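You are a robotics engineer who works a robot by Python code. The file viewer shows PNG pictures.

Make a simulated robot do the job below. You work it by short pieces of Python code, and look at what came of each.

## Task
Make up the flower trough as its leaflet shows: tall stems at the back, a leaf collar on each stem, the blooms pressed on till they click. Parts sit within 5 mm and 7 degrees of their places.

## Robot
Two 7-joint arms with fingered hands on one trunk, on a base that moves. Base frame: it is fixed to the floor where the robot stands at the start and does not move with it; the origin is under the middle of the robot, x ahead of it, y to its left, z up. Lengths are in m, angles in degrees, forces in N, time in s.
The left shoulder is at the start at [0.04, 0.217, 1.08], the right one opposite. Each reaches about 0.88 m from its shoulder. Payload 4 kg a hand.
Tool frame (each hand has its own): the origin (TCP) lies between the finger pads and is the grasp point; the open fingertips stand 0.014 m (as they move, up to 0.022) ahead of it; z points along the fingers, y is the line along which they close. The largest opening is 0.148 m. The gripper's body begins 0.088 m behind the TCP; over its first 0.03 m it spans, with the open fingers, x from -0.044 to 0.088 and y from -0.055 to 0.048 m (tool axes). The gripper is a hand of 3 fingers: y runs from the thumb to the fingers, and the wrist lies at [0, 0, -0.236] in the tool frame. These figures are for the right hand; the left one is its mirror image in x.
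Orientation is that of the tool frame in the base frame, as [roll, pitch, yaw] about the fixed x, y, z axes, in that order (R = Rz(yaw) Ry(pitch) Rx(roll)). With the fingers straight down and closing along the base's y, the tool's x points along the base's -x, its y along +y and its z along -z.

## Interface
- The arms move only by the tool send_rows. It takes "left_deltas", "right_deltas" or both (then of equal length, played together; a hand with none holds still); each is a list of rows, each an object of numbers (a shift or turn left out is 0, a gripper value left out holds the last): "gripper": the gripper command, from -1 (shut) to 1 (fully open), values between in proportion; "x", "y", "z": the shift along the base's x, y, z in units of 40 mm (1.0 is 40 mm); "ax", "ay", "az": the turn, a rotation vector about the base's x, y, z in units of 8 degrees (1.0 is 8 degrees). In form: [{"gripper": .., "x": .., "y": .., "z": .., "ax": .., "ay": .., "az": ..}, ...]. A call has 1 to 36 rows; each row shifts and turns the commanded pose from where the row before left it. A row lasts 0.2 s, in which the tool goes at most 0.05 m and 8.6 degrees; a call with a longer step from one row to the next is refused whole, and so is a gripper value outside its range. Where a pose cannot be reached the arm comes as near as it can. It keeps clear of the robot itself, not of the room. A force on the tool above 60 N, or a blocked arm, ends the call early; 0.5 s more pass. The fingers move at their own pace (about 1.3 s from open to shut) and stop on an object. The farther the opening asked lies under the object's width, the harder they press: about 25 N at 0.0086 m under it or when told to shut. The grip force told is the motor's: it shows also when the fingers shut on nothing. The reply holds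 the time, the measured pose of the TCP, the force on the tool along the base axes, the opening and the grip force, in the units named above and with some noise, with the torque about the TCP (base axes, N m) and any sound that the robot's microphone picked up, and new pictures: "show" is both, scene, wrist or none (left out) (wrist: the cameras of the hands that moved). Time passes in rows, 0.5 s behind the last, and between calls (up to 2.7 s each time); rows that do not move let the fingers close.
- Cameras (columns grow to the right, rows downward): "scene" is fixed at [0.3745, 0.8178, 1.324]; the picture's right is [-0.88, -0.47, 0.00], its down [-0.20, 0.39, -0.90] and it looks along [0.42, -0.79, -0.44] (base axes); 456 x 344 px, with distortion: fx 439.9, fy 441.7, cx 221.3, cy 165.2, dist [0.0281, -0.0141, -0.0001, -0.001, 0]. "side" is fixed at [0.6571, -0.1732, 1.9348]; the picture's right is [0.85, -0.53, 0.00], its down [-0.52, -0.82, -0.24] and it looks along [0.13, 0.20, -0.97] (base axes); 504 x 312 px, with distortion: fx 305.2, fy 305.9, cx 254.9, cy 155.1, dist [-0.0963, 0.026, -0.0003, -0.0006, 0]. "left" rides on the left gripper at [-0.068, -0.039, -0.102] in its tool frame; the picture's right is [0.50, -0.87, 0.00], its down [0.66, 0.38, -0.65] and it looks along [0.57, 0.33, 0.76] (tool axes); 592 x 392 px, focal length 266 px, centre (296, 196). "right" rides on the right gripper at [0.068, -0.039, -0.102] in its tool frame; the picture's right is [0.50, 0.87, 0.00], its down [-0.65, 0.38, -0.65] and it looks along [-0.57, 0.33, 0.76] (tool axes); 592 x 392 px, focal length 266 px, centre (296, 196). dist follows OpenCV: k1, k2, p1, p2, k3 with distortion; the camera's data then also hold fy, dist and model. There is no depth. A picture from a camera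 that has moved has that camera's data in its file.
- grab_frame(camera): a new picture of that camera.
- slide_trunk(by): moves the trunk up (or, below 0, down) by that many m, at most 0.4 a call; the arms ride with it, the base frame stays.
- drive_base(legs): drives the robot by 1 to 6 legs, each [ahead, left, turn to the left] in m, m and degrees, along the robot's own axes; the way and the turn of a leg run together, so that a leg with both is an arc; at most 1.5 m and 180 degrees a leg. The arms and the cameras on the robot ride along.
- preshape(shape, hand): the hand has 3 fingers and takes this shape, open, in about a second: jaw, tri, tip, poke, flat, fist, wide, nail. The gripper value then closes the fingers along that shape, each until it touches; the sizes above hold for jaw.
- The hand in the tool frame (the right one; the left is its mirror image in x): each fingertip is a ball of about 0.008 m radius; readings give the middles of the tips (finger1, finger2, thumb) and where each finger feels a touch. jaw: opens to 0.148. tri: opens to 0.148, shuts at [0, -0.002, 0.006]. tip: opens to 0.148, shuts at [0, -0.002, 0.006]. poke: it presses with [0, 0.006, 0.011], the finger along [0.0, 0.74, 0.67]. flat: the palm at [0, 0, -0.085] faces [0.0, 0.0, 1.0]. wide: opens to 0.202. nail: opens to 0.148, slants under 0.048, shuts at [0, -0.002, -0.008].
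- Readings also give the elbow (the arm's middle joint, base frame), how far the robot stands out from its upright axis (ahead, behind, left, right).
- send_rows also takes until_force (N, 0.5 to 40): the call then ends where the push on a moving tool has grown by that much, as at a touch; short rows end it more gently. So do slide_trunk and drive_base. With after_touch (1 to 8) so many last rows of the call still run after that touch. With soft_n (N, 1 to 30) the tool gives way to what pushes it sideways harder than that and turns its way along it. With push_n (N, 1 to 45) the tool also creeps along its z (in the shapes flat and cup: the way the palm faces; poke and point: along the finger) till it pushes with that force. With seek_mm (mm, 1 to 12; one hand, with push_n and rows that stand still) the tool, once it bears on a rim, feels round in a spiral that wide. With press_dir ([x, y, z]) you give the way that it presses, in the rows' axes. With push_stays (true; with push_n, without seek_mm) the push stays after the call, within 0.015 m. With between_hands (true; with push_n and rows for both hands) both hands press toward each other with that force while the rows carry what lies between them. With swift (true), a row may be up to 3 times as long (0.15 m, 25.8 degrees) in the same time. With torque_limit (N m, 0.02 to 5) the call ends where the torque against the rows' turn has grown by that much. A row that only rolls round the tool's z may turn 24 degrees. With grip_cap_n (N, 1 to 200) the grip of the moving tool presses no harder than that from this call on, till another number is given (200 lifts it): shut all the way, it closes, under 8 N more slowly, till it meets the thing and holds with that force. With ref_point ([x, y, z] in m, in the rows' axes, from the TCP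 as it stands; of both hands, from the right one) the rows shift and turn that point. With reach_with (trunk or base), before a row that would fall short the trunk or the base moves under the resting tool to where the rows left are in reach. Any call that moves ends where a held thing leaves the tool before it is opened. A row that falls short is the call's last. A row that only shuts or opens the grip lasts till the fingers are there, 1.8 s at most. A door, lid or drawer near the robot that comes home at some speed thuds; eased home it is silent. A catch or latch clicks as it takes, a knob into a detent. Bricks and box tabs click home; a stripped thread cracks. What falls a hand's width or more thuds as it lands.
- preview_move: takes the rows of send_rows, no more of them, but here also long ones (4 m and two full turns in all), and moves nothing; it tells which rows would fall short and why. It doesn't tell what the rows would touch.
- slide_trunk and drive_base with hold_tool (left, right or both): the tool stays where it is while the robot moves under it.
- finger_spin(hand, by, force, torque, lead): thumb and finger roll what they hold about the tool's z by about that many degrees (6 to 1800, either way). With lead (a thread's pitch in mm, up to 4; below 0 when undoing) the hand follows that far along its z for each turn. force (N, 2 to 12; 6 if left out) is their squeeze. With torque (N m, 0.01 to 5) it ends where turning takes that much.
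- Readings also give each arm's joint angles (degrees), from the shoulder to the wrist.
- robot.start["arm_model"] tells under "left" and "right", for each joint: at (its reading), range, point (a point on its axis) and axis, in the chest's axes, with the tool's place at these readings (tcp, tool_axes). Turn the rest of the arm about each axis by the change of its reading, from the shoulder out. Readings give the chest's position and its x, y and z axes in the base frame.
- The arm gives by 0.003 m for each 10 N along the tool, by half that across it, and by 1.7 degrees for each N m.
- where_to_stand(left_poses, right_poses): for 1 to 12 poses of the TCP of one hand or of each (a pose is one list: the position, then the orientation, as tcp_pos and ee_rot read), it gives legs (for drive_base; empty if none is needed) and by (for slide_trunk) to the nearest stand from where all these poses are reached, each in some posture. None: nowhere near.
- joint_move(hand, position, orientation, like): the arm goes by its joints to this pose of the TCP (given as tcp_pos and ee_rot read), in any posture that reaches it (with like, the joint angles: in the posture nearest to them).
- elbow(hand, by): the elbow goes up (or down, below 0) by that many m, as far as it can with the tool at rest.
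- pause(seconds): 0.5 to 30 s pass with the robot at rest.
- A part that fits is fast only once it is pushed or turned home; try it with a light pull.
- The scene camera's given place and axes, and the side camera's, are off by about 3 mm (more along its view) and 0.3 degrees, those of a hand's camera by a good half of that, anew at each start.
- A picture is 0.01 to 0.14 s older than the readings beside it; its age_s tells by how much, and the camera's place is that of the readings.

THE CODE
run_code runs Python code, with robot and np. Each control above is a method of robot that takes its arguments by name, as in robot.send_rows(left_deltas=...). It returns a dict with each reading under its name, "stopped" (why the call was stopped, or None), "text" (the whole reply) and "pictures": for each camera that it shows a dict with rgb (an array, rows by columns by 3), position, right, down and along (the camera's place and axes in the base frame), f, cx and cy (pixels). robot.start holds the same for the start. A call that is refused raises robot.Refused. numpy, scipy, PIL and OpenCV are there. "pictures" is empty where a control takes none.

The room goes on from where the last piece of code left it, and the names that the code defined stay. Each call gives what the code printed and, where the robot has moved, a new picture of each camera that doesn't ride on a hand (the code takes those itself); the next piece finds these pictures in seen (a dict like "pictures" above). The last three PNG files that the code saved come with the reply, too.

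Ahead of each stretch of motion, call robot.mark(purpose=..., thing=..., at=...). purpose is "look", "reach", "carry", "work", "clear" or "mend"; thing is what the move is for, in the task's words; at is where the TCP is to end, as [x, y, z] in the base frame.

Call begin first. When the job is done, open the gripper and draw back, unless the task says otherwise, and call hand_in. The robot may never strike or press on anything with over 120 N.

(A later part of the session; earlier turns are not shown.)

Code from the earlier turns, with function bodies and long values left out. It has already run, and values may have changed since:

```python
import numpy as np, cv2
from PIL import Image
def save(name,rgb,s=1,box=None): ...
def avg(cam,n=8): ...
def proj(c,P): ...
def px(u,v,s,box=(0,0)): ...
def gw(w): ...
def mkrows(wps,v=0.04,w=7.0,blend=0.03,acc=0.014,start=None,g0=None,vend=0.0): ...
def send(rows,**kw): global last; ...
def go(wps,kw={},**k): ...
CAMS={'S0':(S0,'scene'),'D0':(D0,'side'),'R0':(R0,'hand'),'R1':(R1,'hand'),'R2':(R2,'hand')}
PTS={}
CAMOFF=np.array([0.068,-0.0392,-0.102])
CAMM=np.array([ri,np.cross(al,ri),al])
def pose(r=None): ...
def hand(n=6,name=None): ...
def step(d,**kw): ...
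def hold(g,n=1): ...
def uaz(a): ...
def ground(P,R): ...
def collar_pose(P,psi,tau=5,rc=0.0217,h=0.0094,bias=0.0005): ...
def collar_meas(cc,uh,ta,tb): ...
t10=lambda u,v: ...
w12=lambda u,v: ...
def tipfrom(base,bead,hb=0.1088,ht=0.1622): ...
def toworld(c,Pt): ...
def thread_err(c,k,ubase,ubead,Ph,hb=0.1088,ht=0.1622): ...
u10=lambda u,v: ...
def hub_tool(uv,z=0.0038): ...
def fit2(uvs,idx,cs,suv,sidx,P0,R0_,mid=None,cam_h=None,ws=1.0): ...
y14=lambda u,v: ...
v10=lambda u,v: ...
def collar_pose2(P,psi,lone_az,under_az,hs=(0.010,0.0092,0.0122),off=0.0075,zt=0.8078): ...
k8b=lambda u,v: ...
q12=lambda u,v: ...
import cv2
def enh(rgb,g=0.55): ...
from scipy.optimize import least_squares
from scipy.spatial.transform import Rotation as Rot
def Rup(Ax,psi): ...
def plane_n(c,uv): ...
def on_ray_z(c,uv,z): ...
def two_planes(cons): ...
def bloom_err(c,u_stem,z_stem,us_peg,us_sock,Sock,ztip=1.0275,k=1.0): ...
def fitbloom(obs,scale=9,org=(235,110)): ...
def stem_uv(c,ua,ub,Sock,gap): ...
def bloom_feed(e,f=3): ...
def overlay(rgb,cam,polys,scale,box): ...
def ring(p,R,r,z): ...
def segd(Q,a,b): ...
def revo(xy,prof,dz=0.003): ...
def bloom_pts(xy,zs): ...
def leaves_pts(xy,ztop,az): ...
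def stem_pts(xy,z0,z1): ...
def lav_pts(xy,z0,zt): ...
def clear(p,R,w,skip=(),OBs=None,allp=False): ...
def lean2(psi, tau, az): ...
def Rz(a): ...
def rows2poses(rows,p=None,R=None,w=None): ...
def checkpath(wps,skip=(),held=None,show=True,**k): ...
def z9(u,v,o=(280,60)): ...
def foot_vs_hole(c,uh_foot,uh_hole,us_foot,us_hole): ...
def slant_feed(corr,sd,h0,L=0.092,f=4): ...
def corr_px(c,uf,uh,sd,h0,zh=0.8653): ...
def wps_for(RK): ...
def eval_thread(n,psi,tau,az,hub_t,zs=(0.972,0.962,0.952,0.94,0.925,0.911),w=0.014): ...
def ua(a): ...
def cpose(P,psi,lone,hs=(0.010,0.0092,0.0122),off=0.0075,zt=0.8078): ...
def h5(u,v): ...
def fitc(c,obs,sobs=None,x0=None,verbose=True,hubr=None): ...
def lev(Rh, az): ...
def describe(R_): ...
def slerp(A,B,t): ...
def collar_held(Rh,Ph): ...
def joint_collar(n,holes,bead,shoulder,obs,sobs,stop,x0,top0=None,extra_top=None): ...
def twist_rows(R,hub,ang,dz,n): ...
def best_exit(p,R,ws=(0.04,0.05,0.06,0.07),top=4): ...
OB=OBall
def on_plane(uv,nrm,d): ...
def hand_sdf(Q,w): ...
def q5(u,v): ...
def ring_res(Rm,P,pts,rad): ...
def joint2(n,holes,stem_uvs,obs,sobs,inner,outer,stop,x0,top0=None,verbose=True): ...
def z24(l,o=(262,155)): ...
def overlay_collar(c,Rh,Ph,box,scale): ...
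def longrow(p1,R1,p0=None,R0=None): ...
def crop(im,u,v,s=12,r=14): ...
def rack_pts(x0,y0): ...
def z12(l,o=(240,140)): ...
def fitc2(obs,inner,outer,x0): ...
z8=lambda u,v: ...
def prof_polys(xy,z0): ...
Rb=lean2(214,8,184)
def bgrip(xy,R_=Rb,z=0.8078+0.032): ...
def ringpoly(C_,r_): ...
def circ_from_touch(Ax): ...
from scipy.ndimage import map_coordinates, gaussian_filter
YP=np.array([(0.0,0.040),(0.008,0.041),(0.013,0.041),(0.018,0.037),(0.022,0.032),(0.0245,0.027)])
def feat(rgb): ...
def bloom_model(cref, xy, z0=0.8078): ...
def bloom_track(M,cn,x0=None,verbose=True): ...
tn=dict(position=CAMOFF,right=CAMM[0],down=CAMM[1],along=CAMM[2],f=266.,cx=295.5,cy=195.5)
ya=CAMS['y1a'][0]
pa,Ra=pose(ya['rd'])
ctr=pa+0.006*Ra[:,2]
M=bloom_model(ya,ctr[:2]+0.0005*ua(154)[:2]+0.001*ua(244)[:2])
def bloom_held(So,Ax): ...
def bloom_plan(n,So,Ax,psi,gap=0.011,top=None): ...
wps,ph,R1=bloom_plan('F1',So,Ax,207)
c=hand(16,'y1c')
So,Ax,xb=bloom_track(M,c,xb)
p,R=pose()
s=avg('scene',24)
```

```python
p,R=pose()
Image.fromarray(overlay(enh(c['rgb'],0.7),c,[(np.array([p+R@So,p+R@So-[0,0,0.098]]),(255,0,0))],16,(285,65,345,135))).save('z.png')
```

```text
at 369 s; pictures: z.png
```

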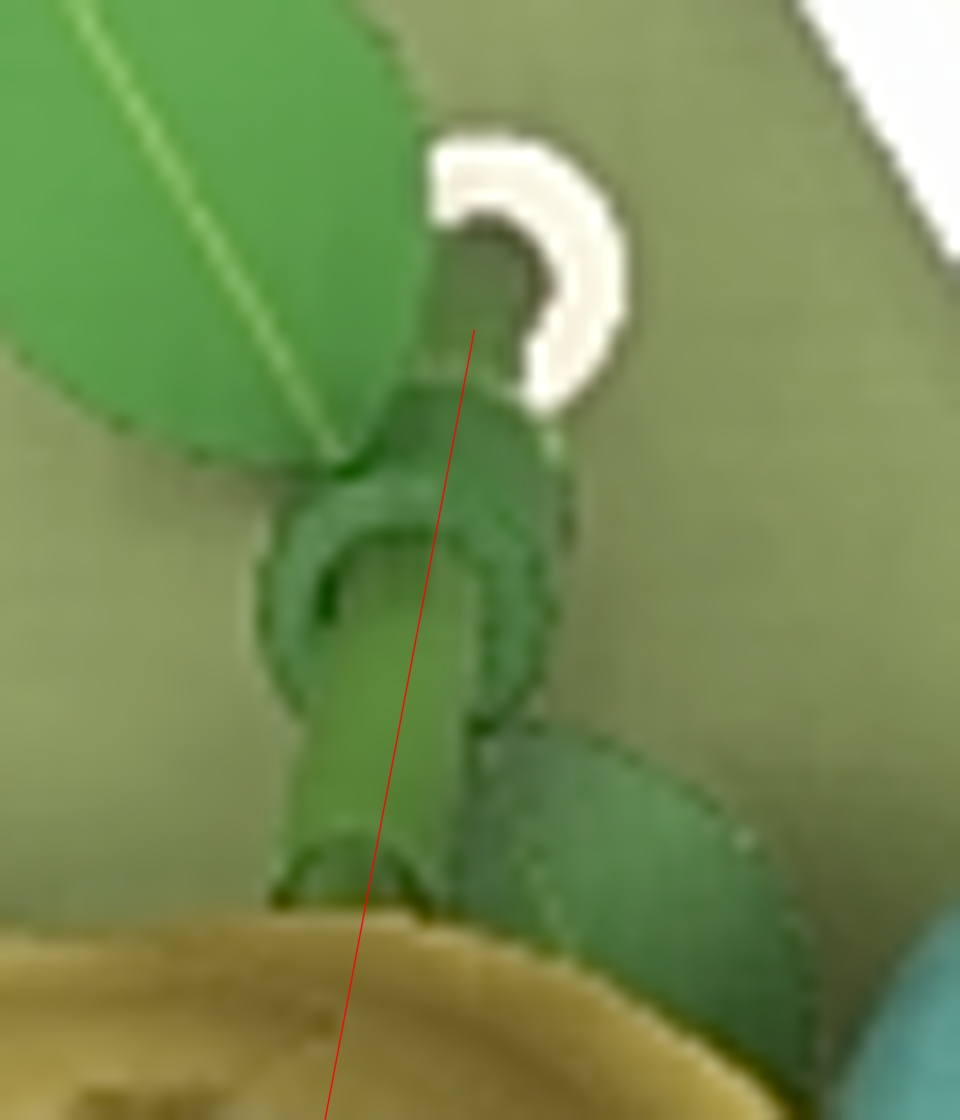

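```python
So=So-0.00055*np.array([0.5,0.866,0])
s16=lambda u,v:px(u,v,16,(150,165))
e=bloom_err(c,px(336,1010,16,(285,65)),None,s16(475.6,560),s16(450.2,500),So); print(e)
def align_rows(e,So,Ax,dz,k=0.85,level=True):
    p,R=pose(); rv=np.cross(R@Ax,[0,0,1.])*(1 if level else 0); a=np.degrees(rv)/8; sv=R@So
    d=np.array([e[0],e[1],0])*k+sv-Rot.from_rotvec(rv).apply(sv)
    return [dict(step(d*0.65+[0,0,dz*0.3]),ax=a[0]*0.65,ay=a[1]*0.65),dict(step(d*0.35+[0,0,dz*0.45]),ax=a[0]*0.35,ay=a[1]*0.35),step([0,0,dz*0.25])]
r=send(align_rows(e,So,Ax,-0.0065),until_force=2)
c=hand(16,'y1d'); p,R=pose()
Image.fromarray(overlay(enh(c['rgb'],0.7),c,[(np.array([p+R@So,p+R@So-[0,0,0.092]]),(255,0,0))],16,(285,65,345,135))).save('z.png')
s=avg('scene',24); CAMS['y1ds']=(s,'scene'); save('s.png',enh(s['rgb'],0.6),28,(162,183,196,219))
```

```text
peg [0.7173 0.3005] 0.9553989021150178 socket [0.719  0.3021] 0.9627531650581347 model [0.7189 0.3021 0.9635] angle 75.31778684532634
[-0.0017 -0.0016 -0.0074]
t 369.9 | tcp_pos [0.717, 0.3022, 0.9968] | ee_rot [-173.2, 2.4, -152.8] | ft_force [0.0, -0.6, -0.4] | moment [0.01, -0.01, -0.02] | width 0.0477 | grip_force 14.7 | joint angles [89.4, 35.8, -83.3, 87.4, -140.3, 128.7, 127.8]
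   >> None ['right_touch: [[0.021, 0.0139, 0.005], [-0.0227, 0.0119, 0.0062], [0.0014, -0.0261, 0.0051]]', "right joints allow a turn about the tool's z of: [60.0, -310.0]"]
at 370 s; pictures: scene, side, z.png, s.png
```

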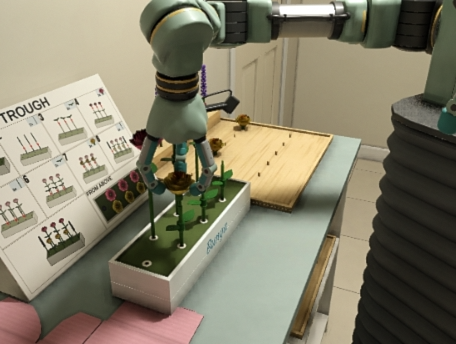

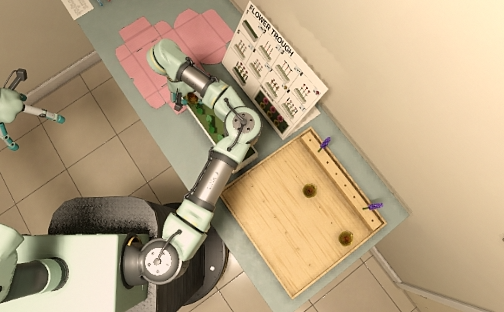

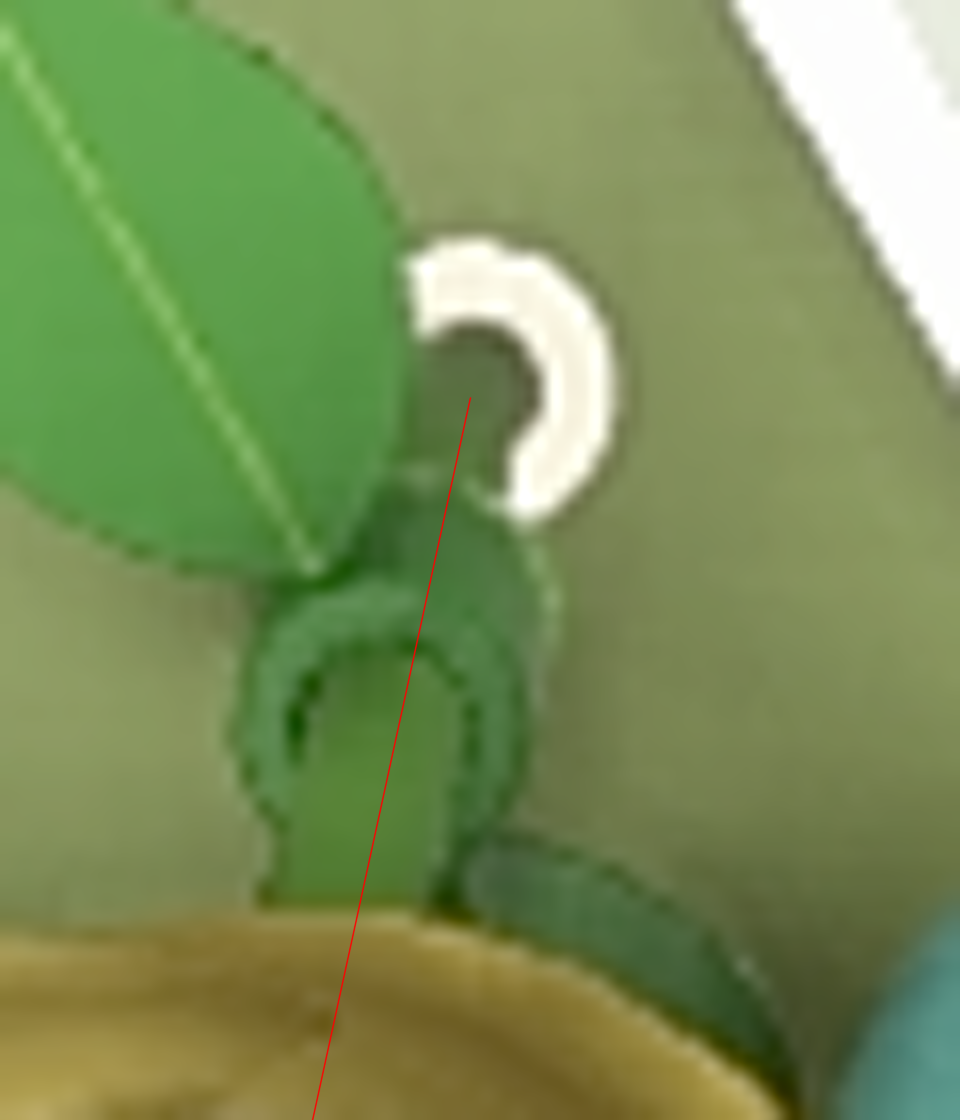

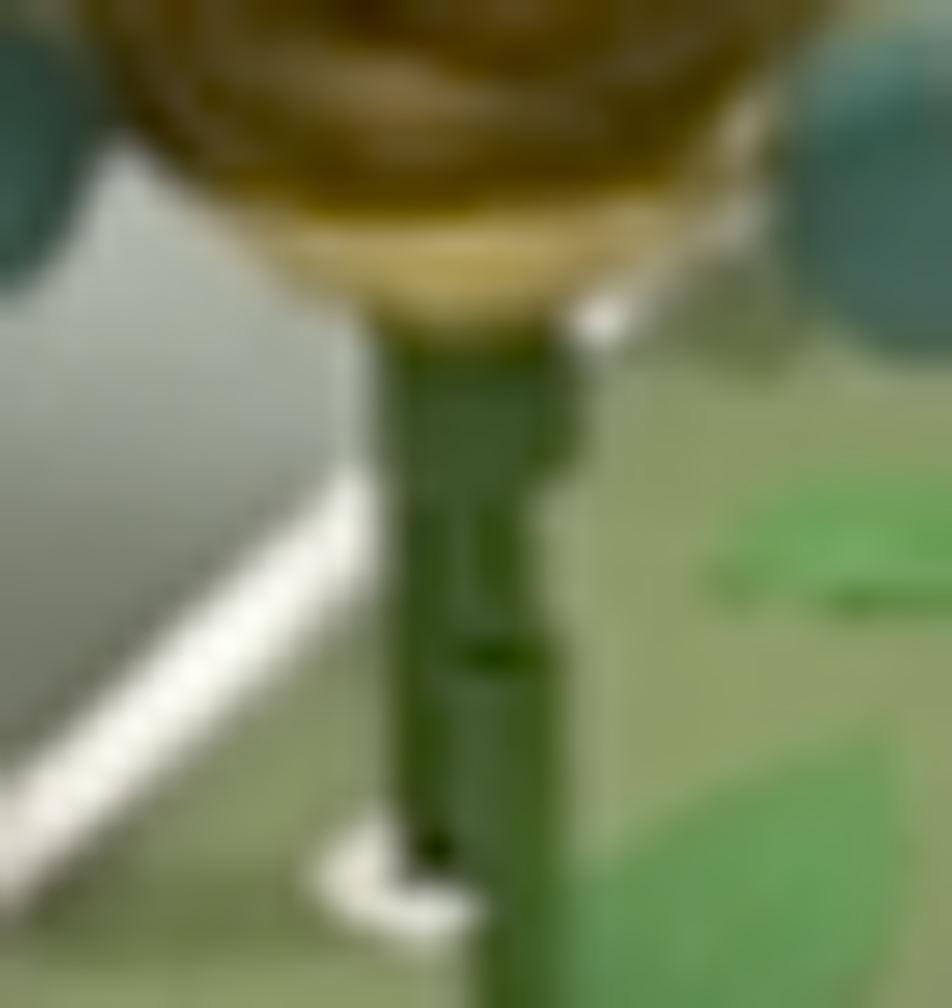

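```python
p,R=pose()
robot.mark(purpose='work',thing='first yellow bloom (press till it clicks)',at=(p+[0,-0.001,-0.012]).tolist())
r=send([step([-0.0002,-0.0008,-0.0005]),step([0,0,-0.001])]+[step([0,0,-0.002])]*8,until_force=3.5)
s=avg('scene',16); save('s.png',enh(s['rgb'],0.6),20,(155,175,205,225))
p,R=pose(); print('socket z',(p+R@So))
```

```text
t 372.5 | tcp_pos [0.7169, 0.3018, 0.9835] | ee_rot [-173.4, 2.5, -152.8] | ft_force [-0.8, 0.6, 0.2] | moment [0.15, 0.03, -0.02] | width 0.0477 | grip_force 14.9 | joint angles [87.8, 36.0, -82.9, 88.0, -140.8, 127.4, 128.9]
   >> stopped in row 10 (right hand): the force on the tool changed by as much as was asked; the commanded pose now lies on the row's line, as far along as the tool got ['right_touch: [[0.0215, 0.0128, 0.0049], [-0.0227, 0.0104, 0.0061], [0.0015, -0.026, 0.0058]]', "right joints allow a turn about the tool's z of: [60.0, -310.0]", 'heard: snap', "stopped in row 10 (right hand): the force on the tool changed by as much as was asked; the commanded pose now lies on the row's line, as far along as the tool got"]
socket z [0.7164 0.3004 0.9447]
at 373 s; pictures: scene, side, s.png
```

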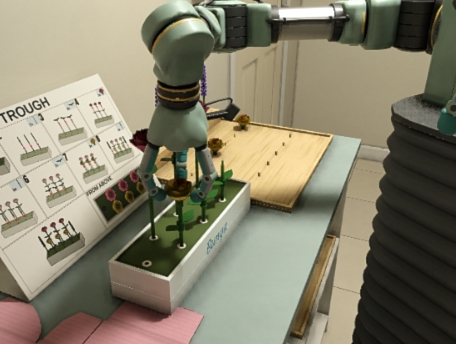

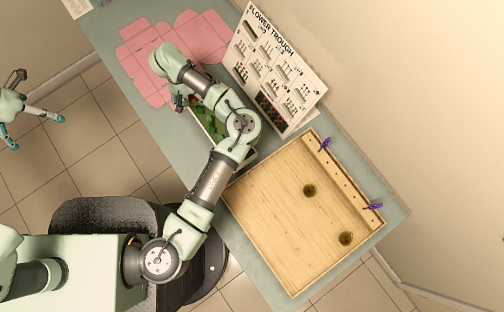

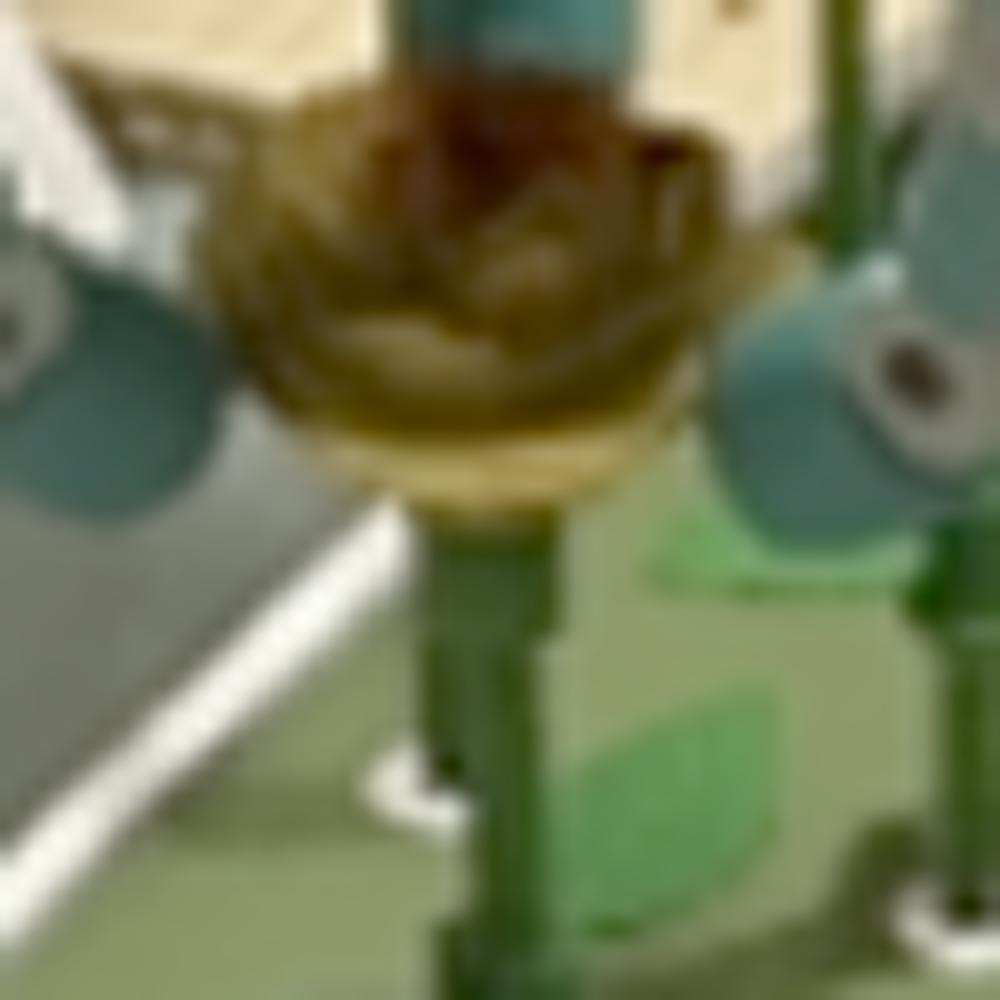

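```python
p,R=pose(); s_before=avg('scene',12)
rows=twist_rows(R,R@So,22,-0.004,5)
rows[0]['x']+=-0.0008/0.04; rows[0]['y']+=0.0006/0.04
print([clear(a,b,0.048,skip=('stemF1',)) for a,b,_ in rows2poses(rows)])
robot.mark(purpose='work',thing='first yellow bloom (light pull, turn the leaves)',at=(p+[0,0,0.004]).tolist())
r=send(rows,until_force=5)
s=avg('scene',12)
bx=(150,175,210,255)
Image.fromarray(np.hstack([cv2.resize(enh(k['rgb'],0.65)[bx[1]:bx[3],bx[0]:bx[2]],None,fx=10,fy=10,interpolation=cv2.INTER_CUBIC) for k in (s_before,s)])).save('s.png')
c=hand(8,'y1e'); save('h.png',enh(c['rgb'],0.7),2)
```

```text
[(9.4, 'leafB1', 'f2'), (10.6, 'pinkB1', 'palm'), (10.1, 'pinkB1', 'th'), (7.1, 'pinkB1', 'th'), (3.9, 'pinkB1', 'th')]
t 374.9 | tcp_pos [0.7152, 0.3004, 0.9869] | ee_rot [-173.3, 2.5, -131.0] | ft_force [0.7, 1.4, 0.7] | moment [0.19, 0.03, 0.06] | width 0.0473 | grip_force 14.7 | joint angles [89.9, 37.3, -85.8, 91.3, -137.9, 122.9, 112.0]
   >> None ['right_touch: [[0.021, 0.0125, 0.005], [-0.0231, 0.0112, 0.0061], [0.0011, -0.0259, 0.0053]]', "right joints allow a turn about the tool's z of: [80.0, -290.0]"]
at 375 s; pictures: scene, side, s.png, h.png
```

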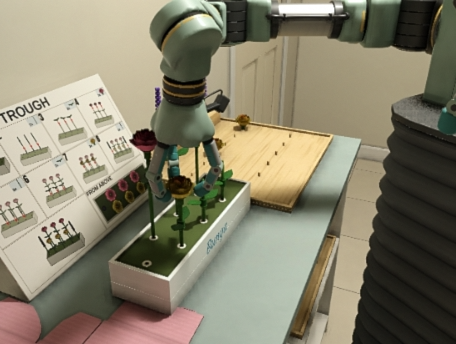

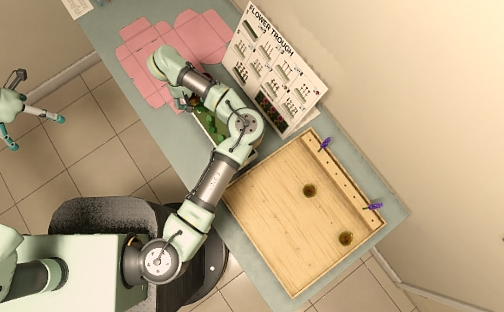

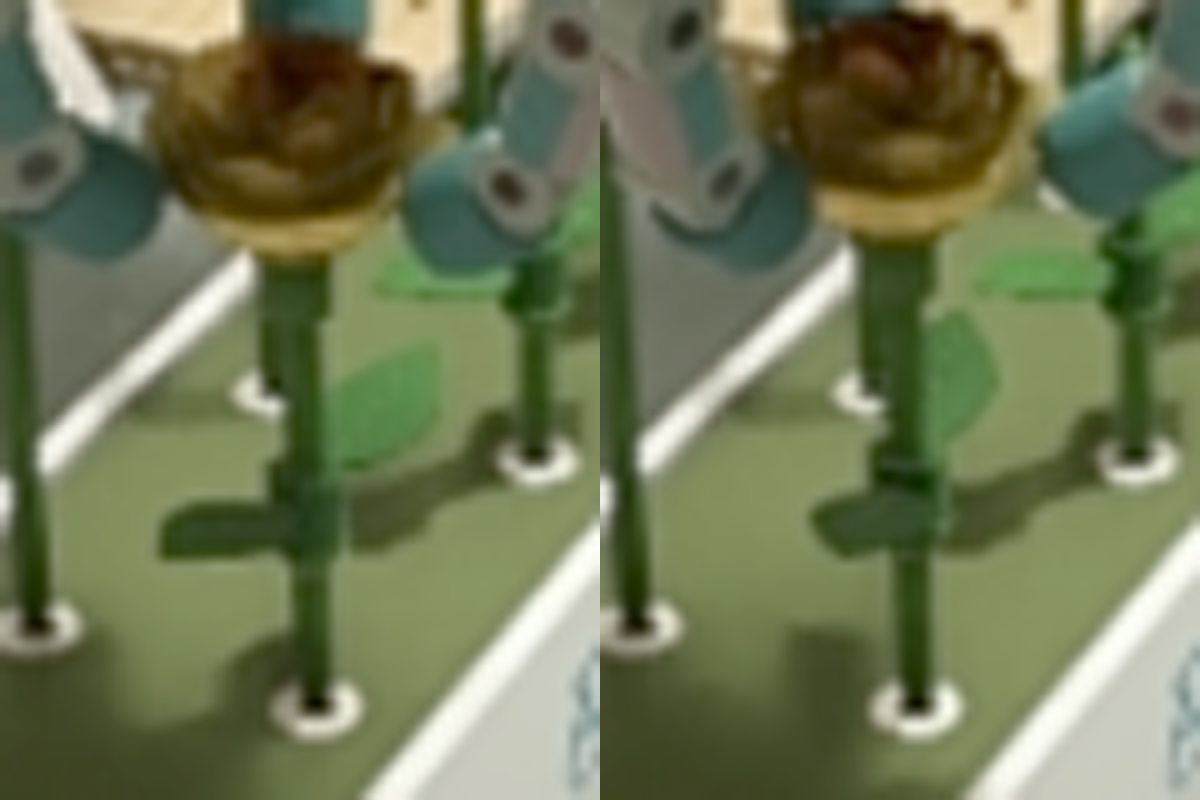

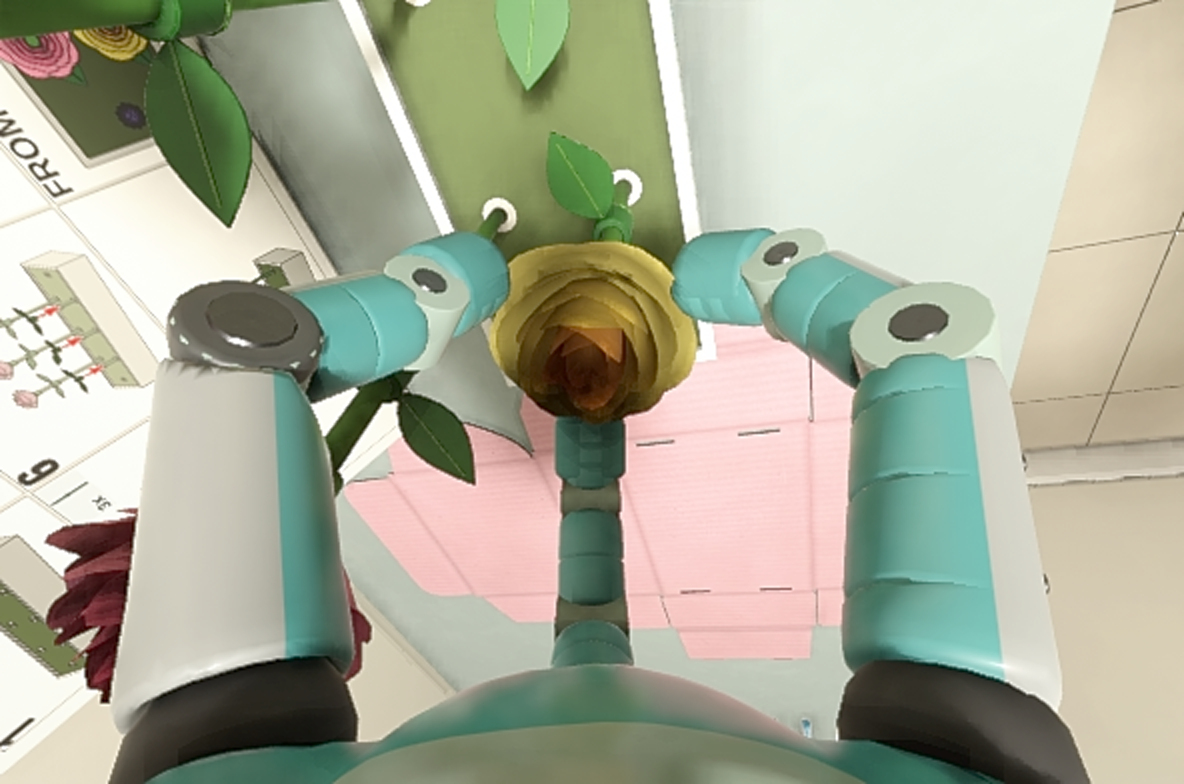

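```python
p,R=pose()
robot.mark(purpose='work',thing='first yellow bloom (press the stem home)',at=(p+[0,0.001,-0.004]).tolist())
r=send([step([0.0003,0.001,-0.0015])]+[step([0,0,-0.0015])]*4,until_force=3.5)
p,R=pose(); print(p+R@So)
OB['leafF1']=leaves_pts(PTS['F1'][:2],0.9117,109); OB['yF1']=bloom_pts(PTS['F1'][:2],0.944)
for w in (0.058,0.062,0.066): print(w,clear(p,R,w,allp=True))
```

```text
t 376.6 | tcp_pos [0.7169, 0.3035, 0.9838] | ee_rot [-173.2, 2.4, -131.1] | ft_force [0.0, 0.8, 2.4] | moment [0.08, 0.04, -0.02] | width 0.0475 | grip_force 14.8 | joint angles [89.5, 36.9, -85.9, 90.6, -138.0, 122.5, 111.9]
   >> stopped in row 5 (right hand): the force on the tool changed by as much as was asked; the commanded pose now lies on the row's line, as far along as the tool got ['right_touch: [[0.0215, 0.0132, 0.0059], [-0.0228, 0.011, 0.005], [0.0013, -0.0261, 0.0057]]', "right joints allow a turn about the tool's z of: [80.0, -290.0]", "stopped in row 5 (right hand): the force on the tool changed by as much as was asked; the commanded pose now lies on the row's line, as far along as the tool got"]
[0.717  0.3019 0.945 ]
0.058 [(-0.7, 'yF1', 'f1'), (2.5, 'pinkB1', 'th'), (9.6, 'leafB1', 'th'), (16.4, 'pinkB2', 'th')]
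0.062 [(1.3, 'yF1', 'f1'), (2.6, 'pinkB1', 'th'), (9.1, 'leafB1', 'th'), (15.4, 'pinkB2', 'th')]
0.066 [(2.6, 'pinkB1', 'th'), (3.2, 'yF1', 'f1'), (8.7, 'leafB1', 'th'), (14.4, 'pinkB2', 'th')]
at 377 s; pictures: scene, side
```

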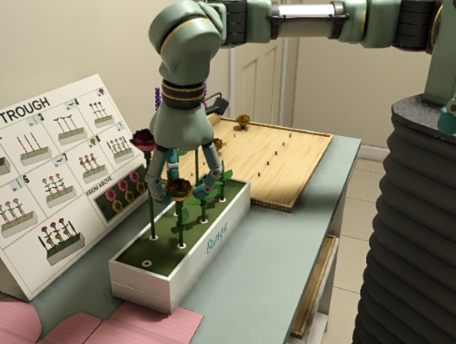

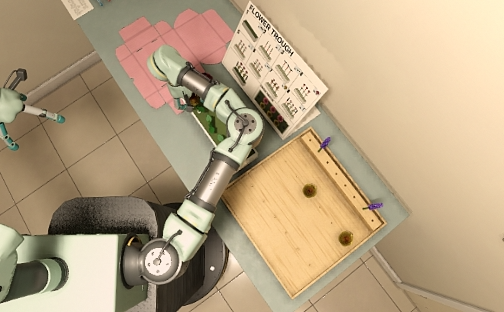

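```python
def bloom_exit(psi_to=214,w=0.065):
    p,R=pose(); d=describe(R); R2=Rz(psi_to-d['psi'])@R
    return [(p+[0,0,0.0005],None,gw(w),0.004),(p+[-0.001,0,0.014],slerp(R,R2,0.7),None,0.012),(p+[-0.006,0,0.03],R2,None,0.02),(p+[-0.03,-0.008,0.045],R2,None,0.03)]
def to_bloom(xy,start):
    pg=bgrip(xy); w_=[]
    if start[1]>0.15: w_+=[(np.array([0.678,start[1]-0.06,1.028]),Rb,None)]
    w_+=[(np.array([0.685,0.05,1.015]),Rb,gw(0.066)),(np.array([0.78,(xy[1]-0.0)*0.55,0.96]),Rb,gw(0.066)),(pg+[-0.006,0.004,0.055],Rb,gw(0.066)),(pg+[0,0,0.025],Rb,None,0.02),(pg,Rb,None,0.01)]
    return w_,pg
OB['yF1']=np.vstack([revo(PTS['F1'][:2],[(0.0057,0.944),(0.0057,0.956),(0.025,0.968),(0.025,0.982),(0.016,0.99),(0.001,0.99)])])
ex=bloom_exit(); rows=hold(gw(0.065),1)+mkrows(ex,blend=0.01,g0=gw(0.065),vend=0.012)
w2,pg=to_bloom((0.904,-0.1645),ex[-1][0])
rows2=mkrows(w2,start=(ex[-1][0],ex[-1][1]),g0=gw(0.065),blend=0.04)
for a,b,w in rows2poses(rows+rows2): print(np.round(a,3),clear(a,b,w,allp=True)[:2])
print(robot.preview_move(right_deltas=rows+rows2)['text'][:250])
```

```text
[0.717 0.304 0.984] [(2.6, 'pinkB1', 'th'), (4.2, 'yF1', 'f1')]
[0.717 0.304 0.986] [(3.6, 'pinkB1', 'th'), (4.3, 'yF1', 'f1')]
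[0.717 0.304 0.988] [(4.5, 'yF1', 'f1'), (5.2, 'pinkB1', 'th')]
[0.716 0.304 0.991] [(4.9, 'yF1', 'f1'), (6.9, 'pinkB1', 'th')]
[0.716 0.304 0.993] [(5.3, 'yF1', 'f1'), (8.6, 'pinkB1', 'th')]
[0.716 0.304 0.996] [(5.9, 'yF1', 'f1'), (9.6, 'pinkB2', 'th')]
[0.715 0.304 0.999] [(7.9, 'yF1', 'f1'), (10.1, 'pinkB2', 'th')]
[0.712 0.303 1.009] [(12.2, 'pinkB2', 'th'), (16.2, 'yF1', 'f1')]
[0.701 0.3   1.02 ] [(20.9, 'yF1', 'f2'), (21.0, 'pinkB2', 'th')]
[0.687 0.296 1.029] [(26.6, 'yF1', 'f2'), (30.8, 'pinkB2', 'th')]
[0.686 0.287 1.029] [(24.3, 'yF1', 'f2'), (28.7, 'pinkB2', 'th')]
[0.682 0.265 1.028] [(24.1, 'yF1', 'f2'), (28.7, 'pinkB2', 'th')]
[0.679 0.231 1.027] [(31.7, 'yF1', 'f2'), (37.2, 'pinkB1', 'f2')]
[0.68  0.192 1.025] [(37.5, 'pinkB3', 'th'), (42.3, 'pinkB2', 'f2')]
[0.681 0.153 1.022] [(38.4, 'pinkB2', 'f2'), (40.9, 'pinkB3', 'th')]
[0.683 0.115 1.02 ] [(47.5, 'pinkB3', 'f2'), (51.2, 'pinkB2', 'f2')]
[0.685 0.076 1.017] [(39.2, 'pinkB3', 'f2'), (56.2, 'stemF3', 'f2')]
[0.694 0.041 1.01 ] [(39.4, 'pinkB3', 'f2'), (61.4, 'leafB3', 'f2')]
[0.713 0.009 0.999] [(47.1, 'pinkB3', 'f2'), (57.2, 'leafB3', 'f2')]
[ 0.733 -0.021  0.987] [(67.3, 'pinkB3', 'f2'), (67.7, 'leafB3', 'f2')]
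[ 0.754 -0.052  0.975] [(87.7, 'leafB3', 'f2'), (96.3, 'pinkB3', 'f2')]
[ 0.776 -0.081  0.962] [(112.2, 'leafB3', 'f2'), (127.8, 'pinkB3', 'f2')]
[ 0.803 -0.104  0.948] [(100.3, 'Y2', 'th'), (142.3, 'pin1', 'f2')]
[ 0.834 -0.123  0.933] [(71.1, 'Y2', 'th'), (112.4, 'pin1', 'f2')]
[ 0.864 -0.141  0.917] [(51.2, 'Y2', 'th'), (88.9, 'pin1', 'f2')]
[ 0.889 -0.156  0.904] [(38.7, 'Y2', 'th'), (78.0, 'pin1', 'f2')]
[ 0.899 -0.162  0.89 ] [(24.4, 'Y2', 'f1'), (68.1, 'pin1', 'f2')]
[ 0.902 -0.164  0.872] [(11.7, 'Y2', 'f1'), (55.2, 'pin1', 'f2')]
[ 0.903 -0.165  0.862] [(6.2, 'Y2', 'f1'), (48.0, 'pin1', 'f2')]
[ 0.903 -0.165  0.853] [(4.6, 'Y2', 'f1'), (41.5, 'pin1', 'f2')]
[ 0.903 -0.165  0.846] [(4.7, 'Y2', 'f1'), (37.6, 'pin1', 'f2')]
every row is in reach
right fingertips at the last pose, as now bent (base frame): [[0.873, -0.168, 0.837], [0.916, -0.139, 0.843], [0.919, -0.191, 0.843]]
at 377 s; pictures: scene, side
```

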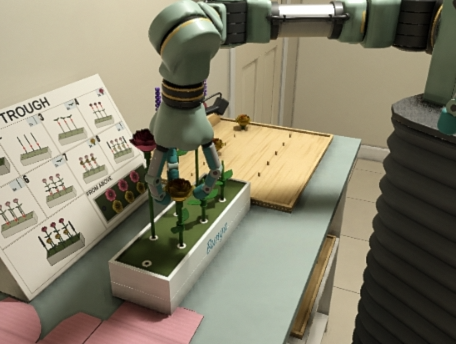

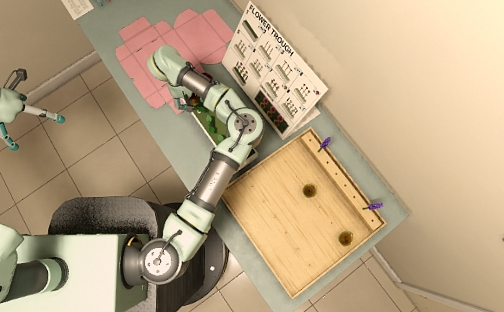

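```python
robot.mark(purpose='clear',thing='first yellow bloom',at=ex[-1][0].tolist())
r=send(rows)
robot.mark(purpose='reach',thing='second yellow bloom',at=pg.tolist())
r=go(w2,blend=0.04)
c=hand(12,'y2a'); p,R=pose(); ctr=p+0.006*R[:,2]
Image.fromarray(overlay(enh(c['rgb'],0.7),c,[(ringpoly(ctr,0.024),(0,255,255)),(ringpoly(ctr+[0,0,0.012],0.002),(255,0,255))],5,(195,90,395,270))).save('o1.png')
s=avg('scene',12); CAMS['s_y1']=(s,'scene'); save('s.png',enh(s['rgb'],0.7),7,(125,125,265,270))
```

```text
t 380.0 | tcp_pos [0.6849, 0.2956, 1.0294] | ee_rot [-173.0, 2.2, -146.0] | ft_force [0.5, -0.3, -0.4] | moment [0.02, 0.0, 0.03] | width 0.0648 | grip_force 0.0 | joint angles [93.6, 35.1, -84.0, 93.2, -137.9, 131.8, 125.9]
   >> None ["right joints allow a turn about the tool's z of: [60.0, -310.0]"]
t 385.4 | tcp_pos [0.9047, -0.1651, 0.8451] | ee_rot [-176.1, 7.0, -145.7] | ft_force [0.1, 0.5, 0.1] | moment [0.01, 0.04, 0.0] | width 0.0659 | grip_force 0.1 | joint angles [78.1, 105.6, -106.4, 105.2, -120.9, 67.8, 101.5]
   >> None ["right joints allow a turn about the tool's z of: [110.0, -280.0]"]
at 385 s; pictures: scene, side, o1.png, s.png
```

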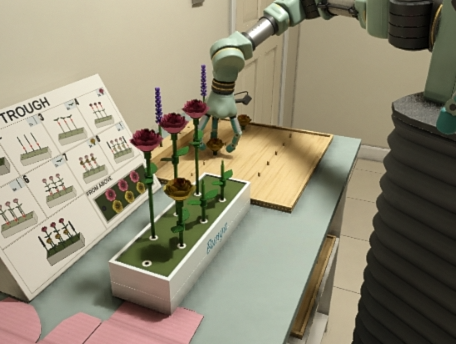

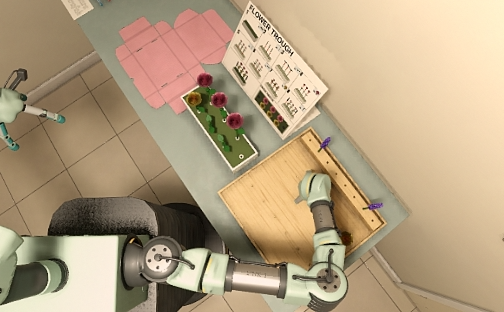

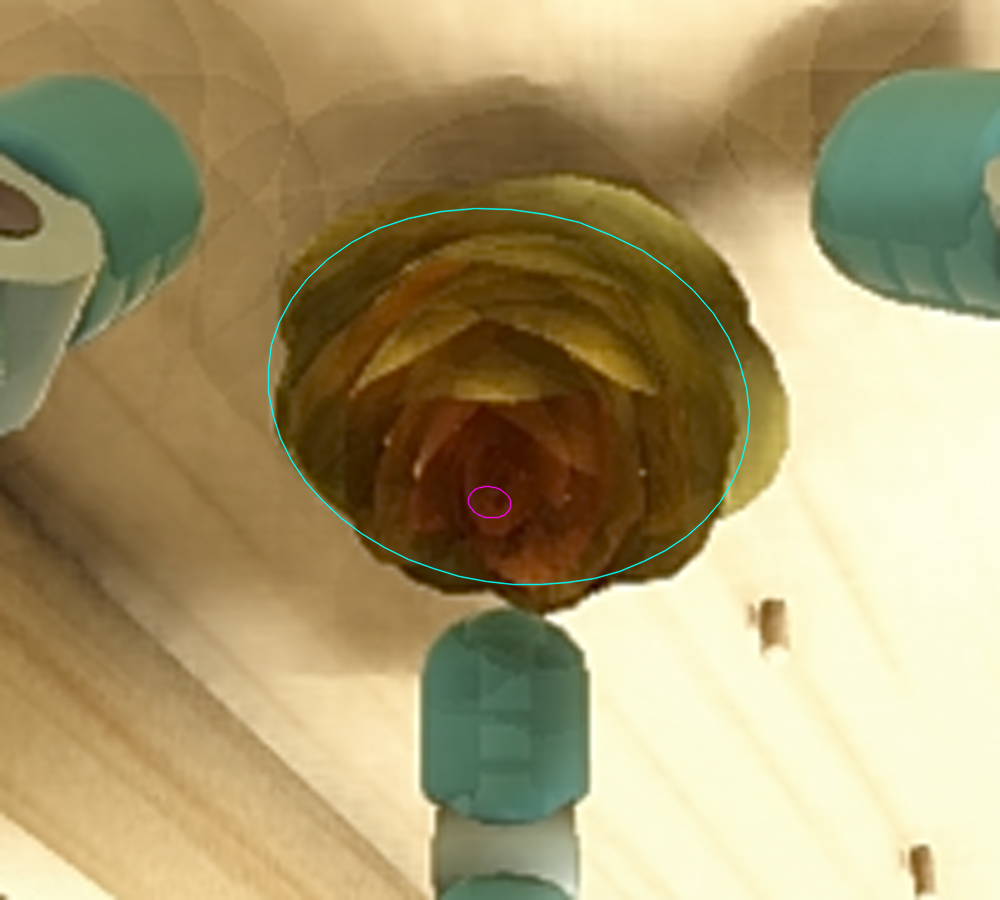

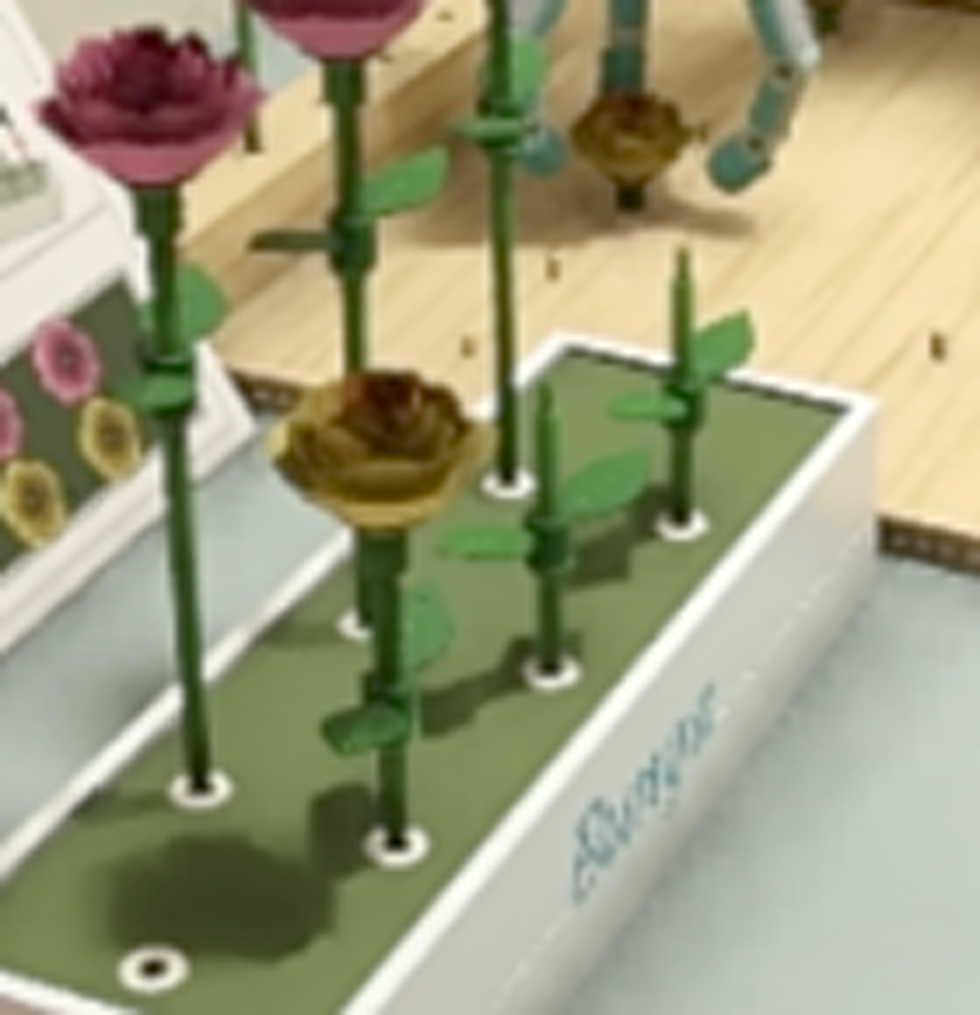

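```python
p,R=pose()
r=send([step([-0.001,0.002,0.0008]),dict(gripper=-1),dict(gripper=-1)],grip_cap_n=15)
c=hand(12,'y2b'); save('h5.png',enh(c['rgb'],0.6),8,(235,105,360,230))
So2,Ax2,xb2=bloom_track(M,c); p,R=pose(); print('axis world',R@Ax2,circ_from_touch(Ax2))
```

```text
t 387.1 | tcp_pos [0.9014, -0.1645, 0.8454] | ee_rot [-176.1, 6.9, -145.8] | ft_force [-0.4, -0.3, 0.2] | moment [-0.04, 0.02, 0.01] | width 0.0476 | grip_force 14.8 | joint angles [78.1, 105.5, -106.1, 105.7, -121.2, 68.3, 101.9]
   >> None ['right_mean force: [-0.29, -0.54, 0.12]', 'right_touch: [[0.0198, 0.0131, 0.0053], [-0.0237, 0.0127, 0.0052], [-0.0007, -0.0261, 0.005]]', "right joints allow a turn about the tool's z of: [70.0, -280.0]"]
rot [1.1 1.4 0.3] shift [ 0.0001 -0.0008 -0.0014] rms 0.52 axis [-0.1446 -0.0496 -0.9883] lean 8.8 sock [0.0058 0.0007 0.0364]
axis world [0.0104 0.0285 0.9995] [(array([-0.0019, -0.0007,  0.0053]), np.float64(0.02542666636232206)), (array([-0.0015,  0.0002,  0.0051]), np.float64(0.03040182743697454))]
at 387 s; pictures: scene, side, h5.png
```

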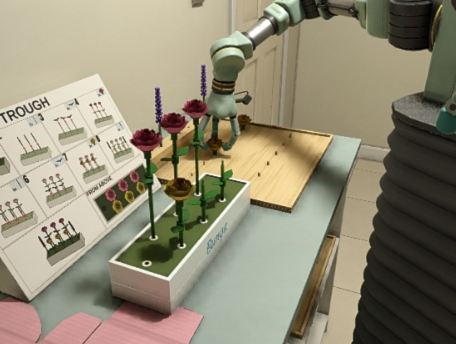

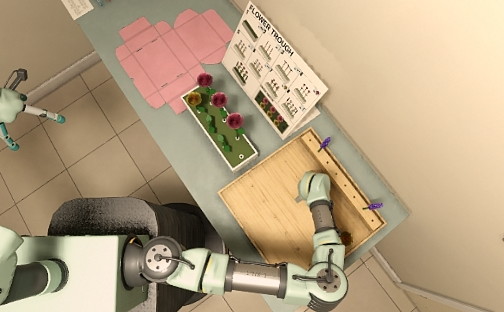

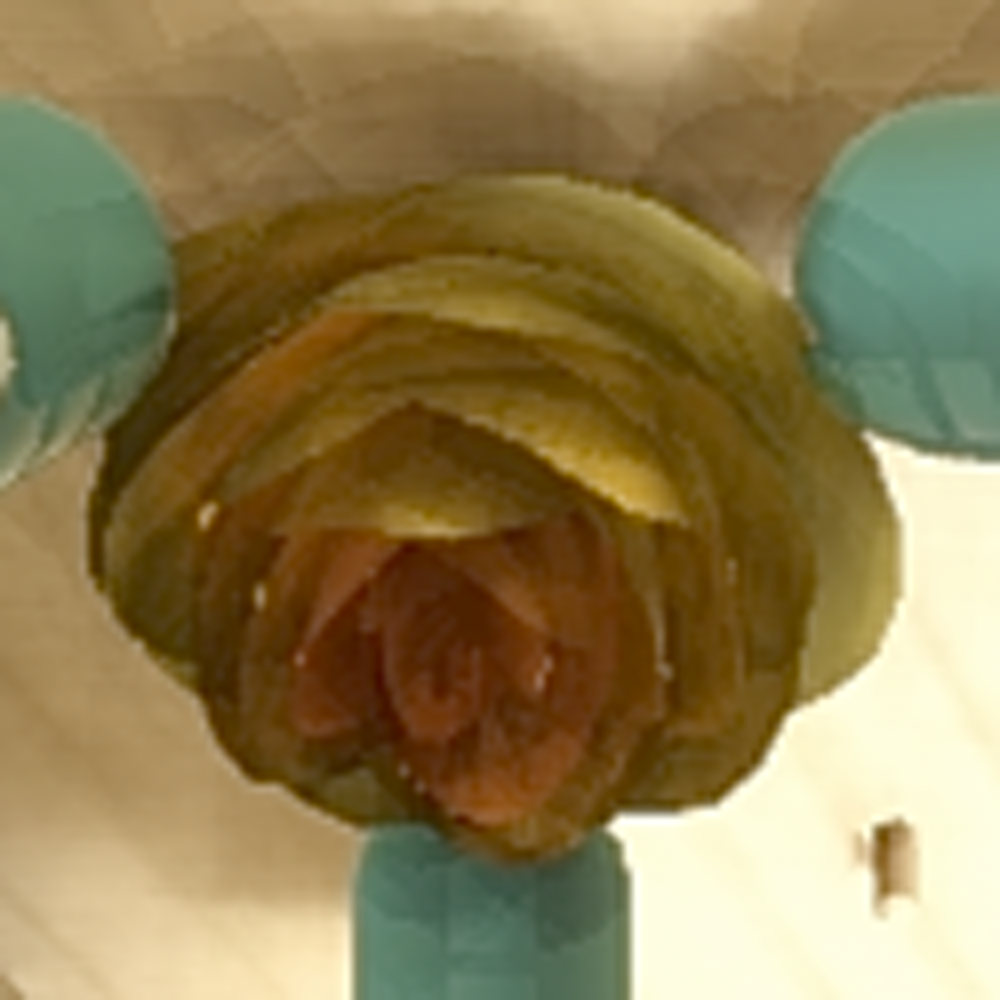

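```python
del OB['Y2']
So=np.array([0.0032,0.0014,0.0368]); Ax=Ax2; xb=xb2
print([(psi,clear(np.r_[PTS['F2'][:2],0.944]-Rup(Ax,psi)@So,Rup(Ax,psi),0.064,skip=('stemF2',))) for psi in (200,204,208,212,216)])
wps,ph,R1=bloom_plan('F2',So,Ax,208)
wps[2]=(np.array([0.775,-0.06,0.975]),wps[2][1],None)
res=checkpath(wps,held=bloom_held(So,Ax),blend=0.04)
```

```text
[(200, (12.0, 'pinkB2', 'f2')), (204, (12.9, 'pinkB2', 'palm')), (208, (11.3, 'leafB3', 'th')), (212, (8.3, 'leafB3', 'th')), (216, (5.5, 'leafB3', 'th'))]
19 rows; worst: [([0.719, 0.215, 1.001], (13.4, 'pinkB1', 'f2'), 11), ([0.716, 0.214, 1.004], (15.9, 'pinkB1', 'f2'), 15), ([0.709, 0.208, 1.007], (20.0, 'pinkB2', 'f2'), 18)]
held worst [([0.719, 0.215, 1.001], (13.4, 'pinkB1', 'f2'), 11), ([0.716, 0.214, 1.004], (15.9, 'pinkB1', 'f2'), 15)]
every row is in reach
right fingertips at the last pose, as now bent (base frame): [[0.693, 0.217, 0.992], [0.738, 0.244, 0.999], [0.735, 0.19, 0.998]]
at 387 s; pictures: scene, side
```

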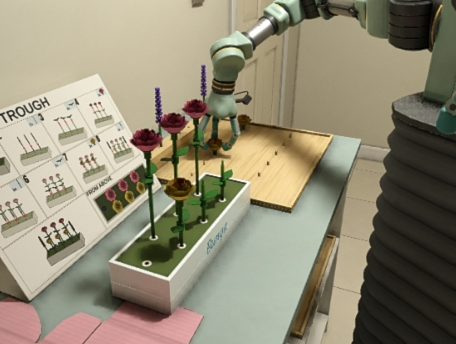

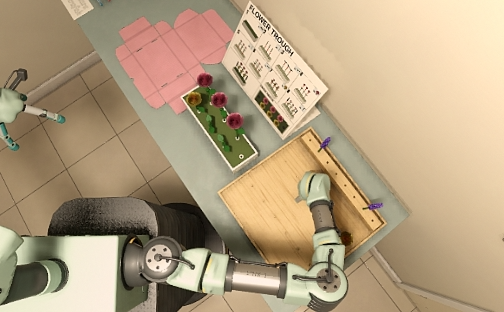

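```python
wps,ph,R1=bloom_plan('F2',So,Ax,206,gap=0.010)
wps[2]=(np.array([0.775,-0.06,0.975]),wps[2][1],None)
robot.mark(purpose='carry',thing='second yellow bloom to the middle front stem',at=ph.tolist())
r=go(wps,blend=0.04)
c=hand(16,'y2c'); So_,Ax_,xb=bloom_track(M,c,xb); p,R=pose(); print('axis world',R@Ax_,'sock',p+R@So,circ_from_touch(Ax_))
Image.fromarray(overlay(enh(c['rgb'],0.7),c,[(np.array([p+R@So,p+R@So-[0,0,0.097]]),(255,0,0))],16,(285,65,345,135))).save('z.png')
save('h5.png',enh(c['rgb'],0.6),8,(235,105,360,230))
s=avg('scene',24); CAMS['y2cs']=(s,'scene'); save('s.png',enh(s['rgb'],0.65),20,(178,152,228,202))
```

```text
t 391.8 | tcp_pos [0.7203, 0.2173, 1.0012] | ee_rot [-177.5, 8.4, -153.7] | ft_force [-0.3, 0.7, -0.3] | moment [0.0, 0.03, 0.0] | width 0.0476 | grip_force 15.2 | joint angles [87.7, 51.0, -79.3, 112.9, -141.8, 127.7, 138.7]
   >> None ['right_touch: [[0.0201, 0.013, 0.0051], [-0.0237, 0.0123, 0.0058], [-0.0012, -0.0266, 0.0048]]', "right joints allow a turn about the tool's z of: [50.0, -330.0]"]
rot [0.6 0.7 1.2] shift [-0.0013 -0.0006 -0.0006] rms 0.68 axis [-0.1305 -0.0592 -0.9897] lean 8.2 sock [0.004  0.0013 0.0372]
axis world [-0.007  -0.0213  0.9997] sock [0.7224 0.2181 0.9643] [(array([-0.0017, -0.0009,  0.0053]), np.float64(0.025623030041057763)), (array([-0.0015,  0.0002,  0.005 ]), np.float64(0.03042575979452425))]
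at 392 s; pictures: scene, side, z.png, h5.png, s.png
```

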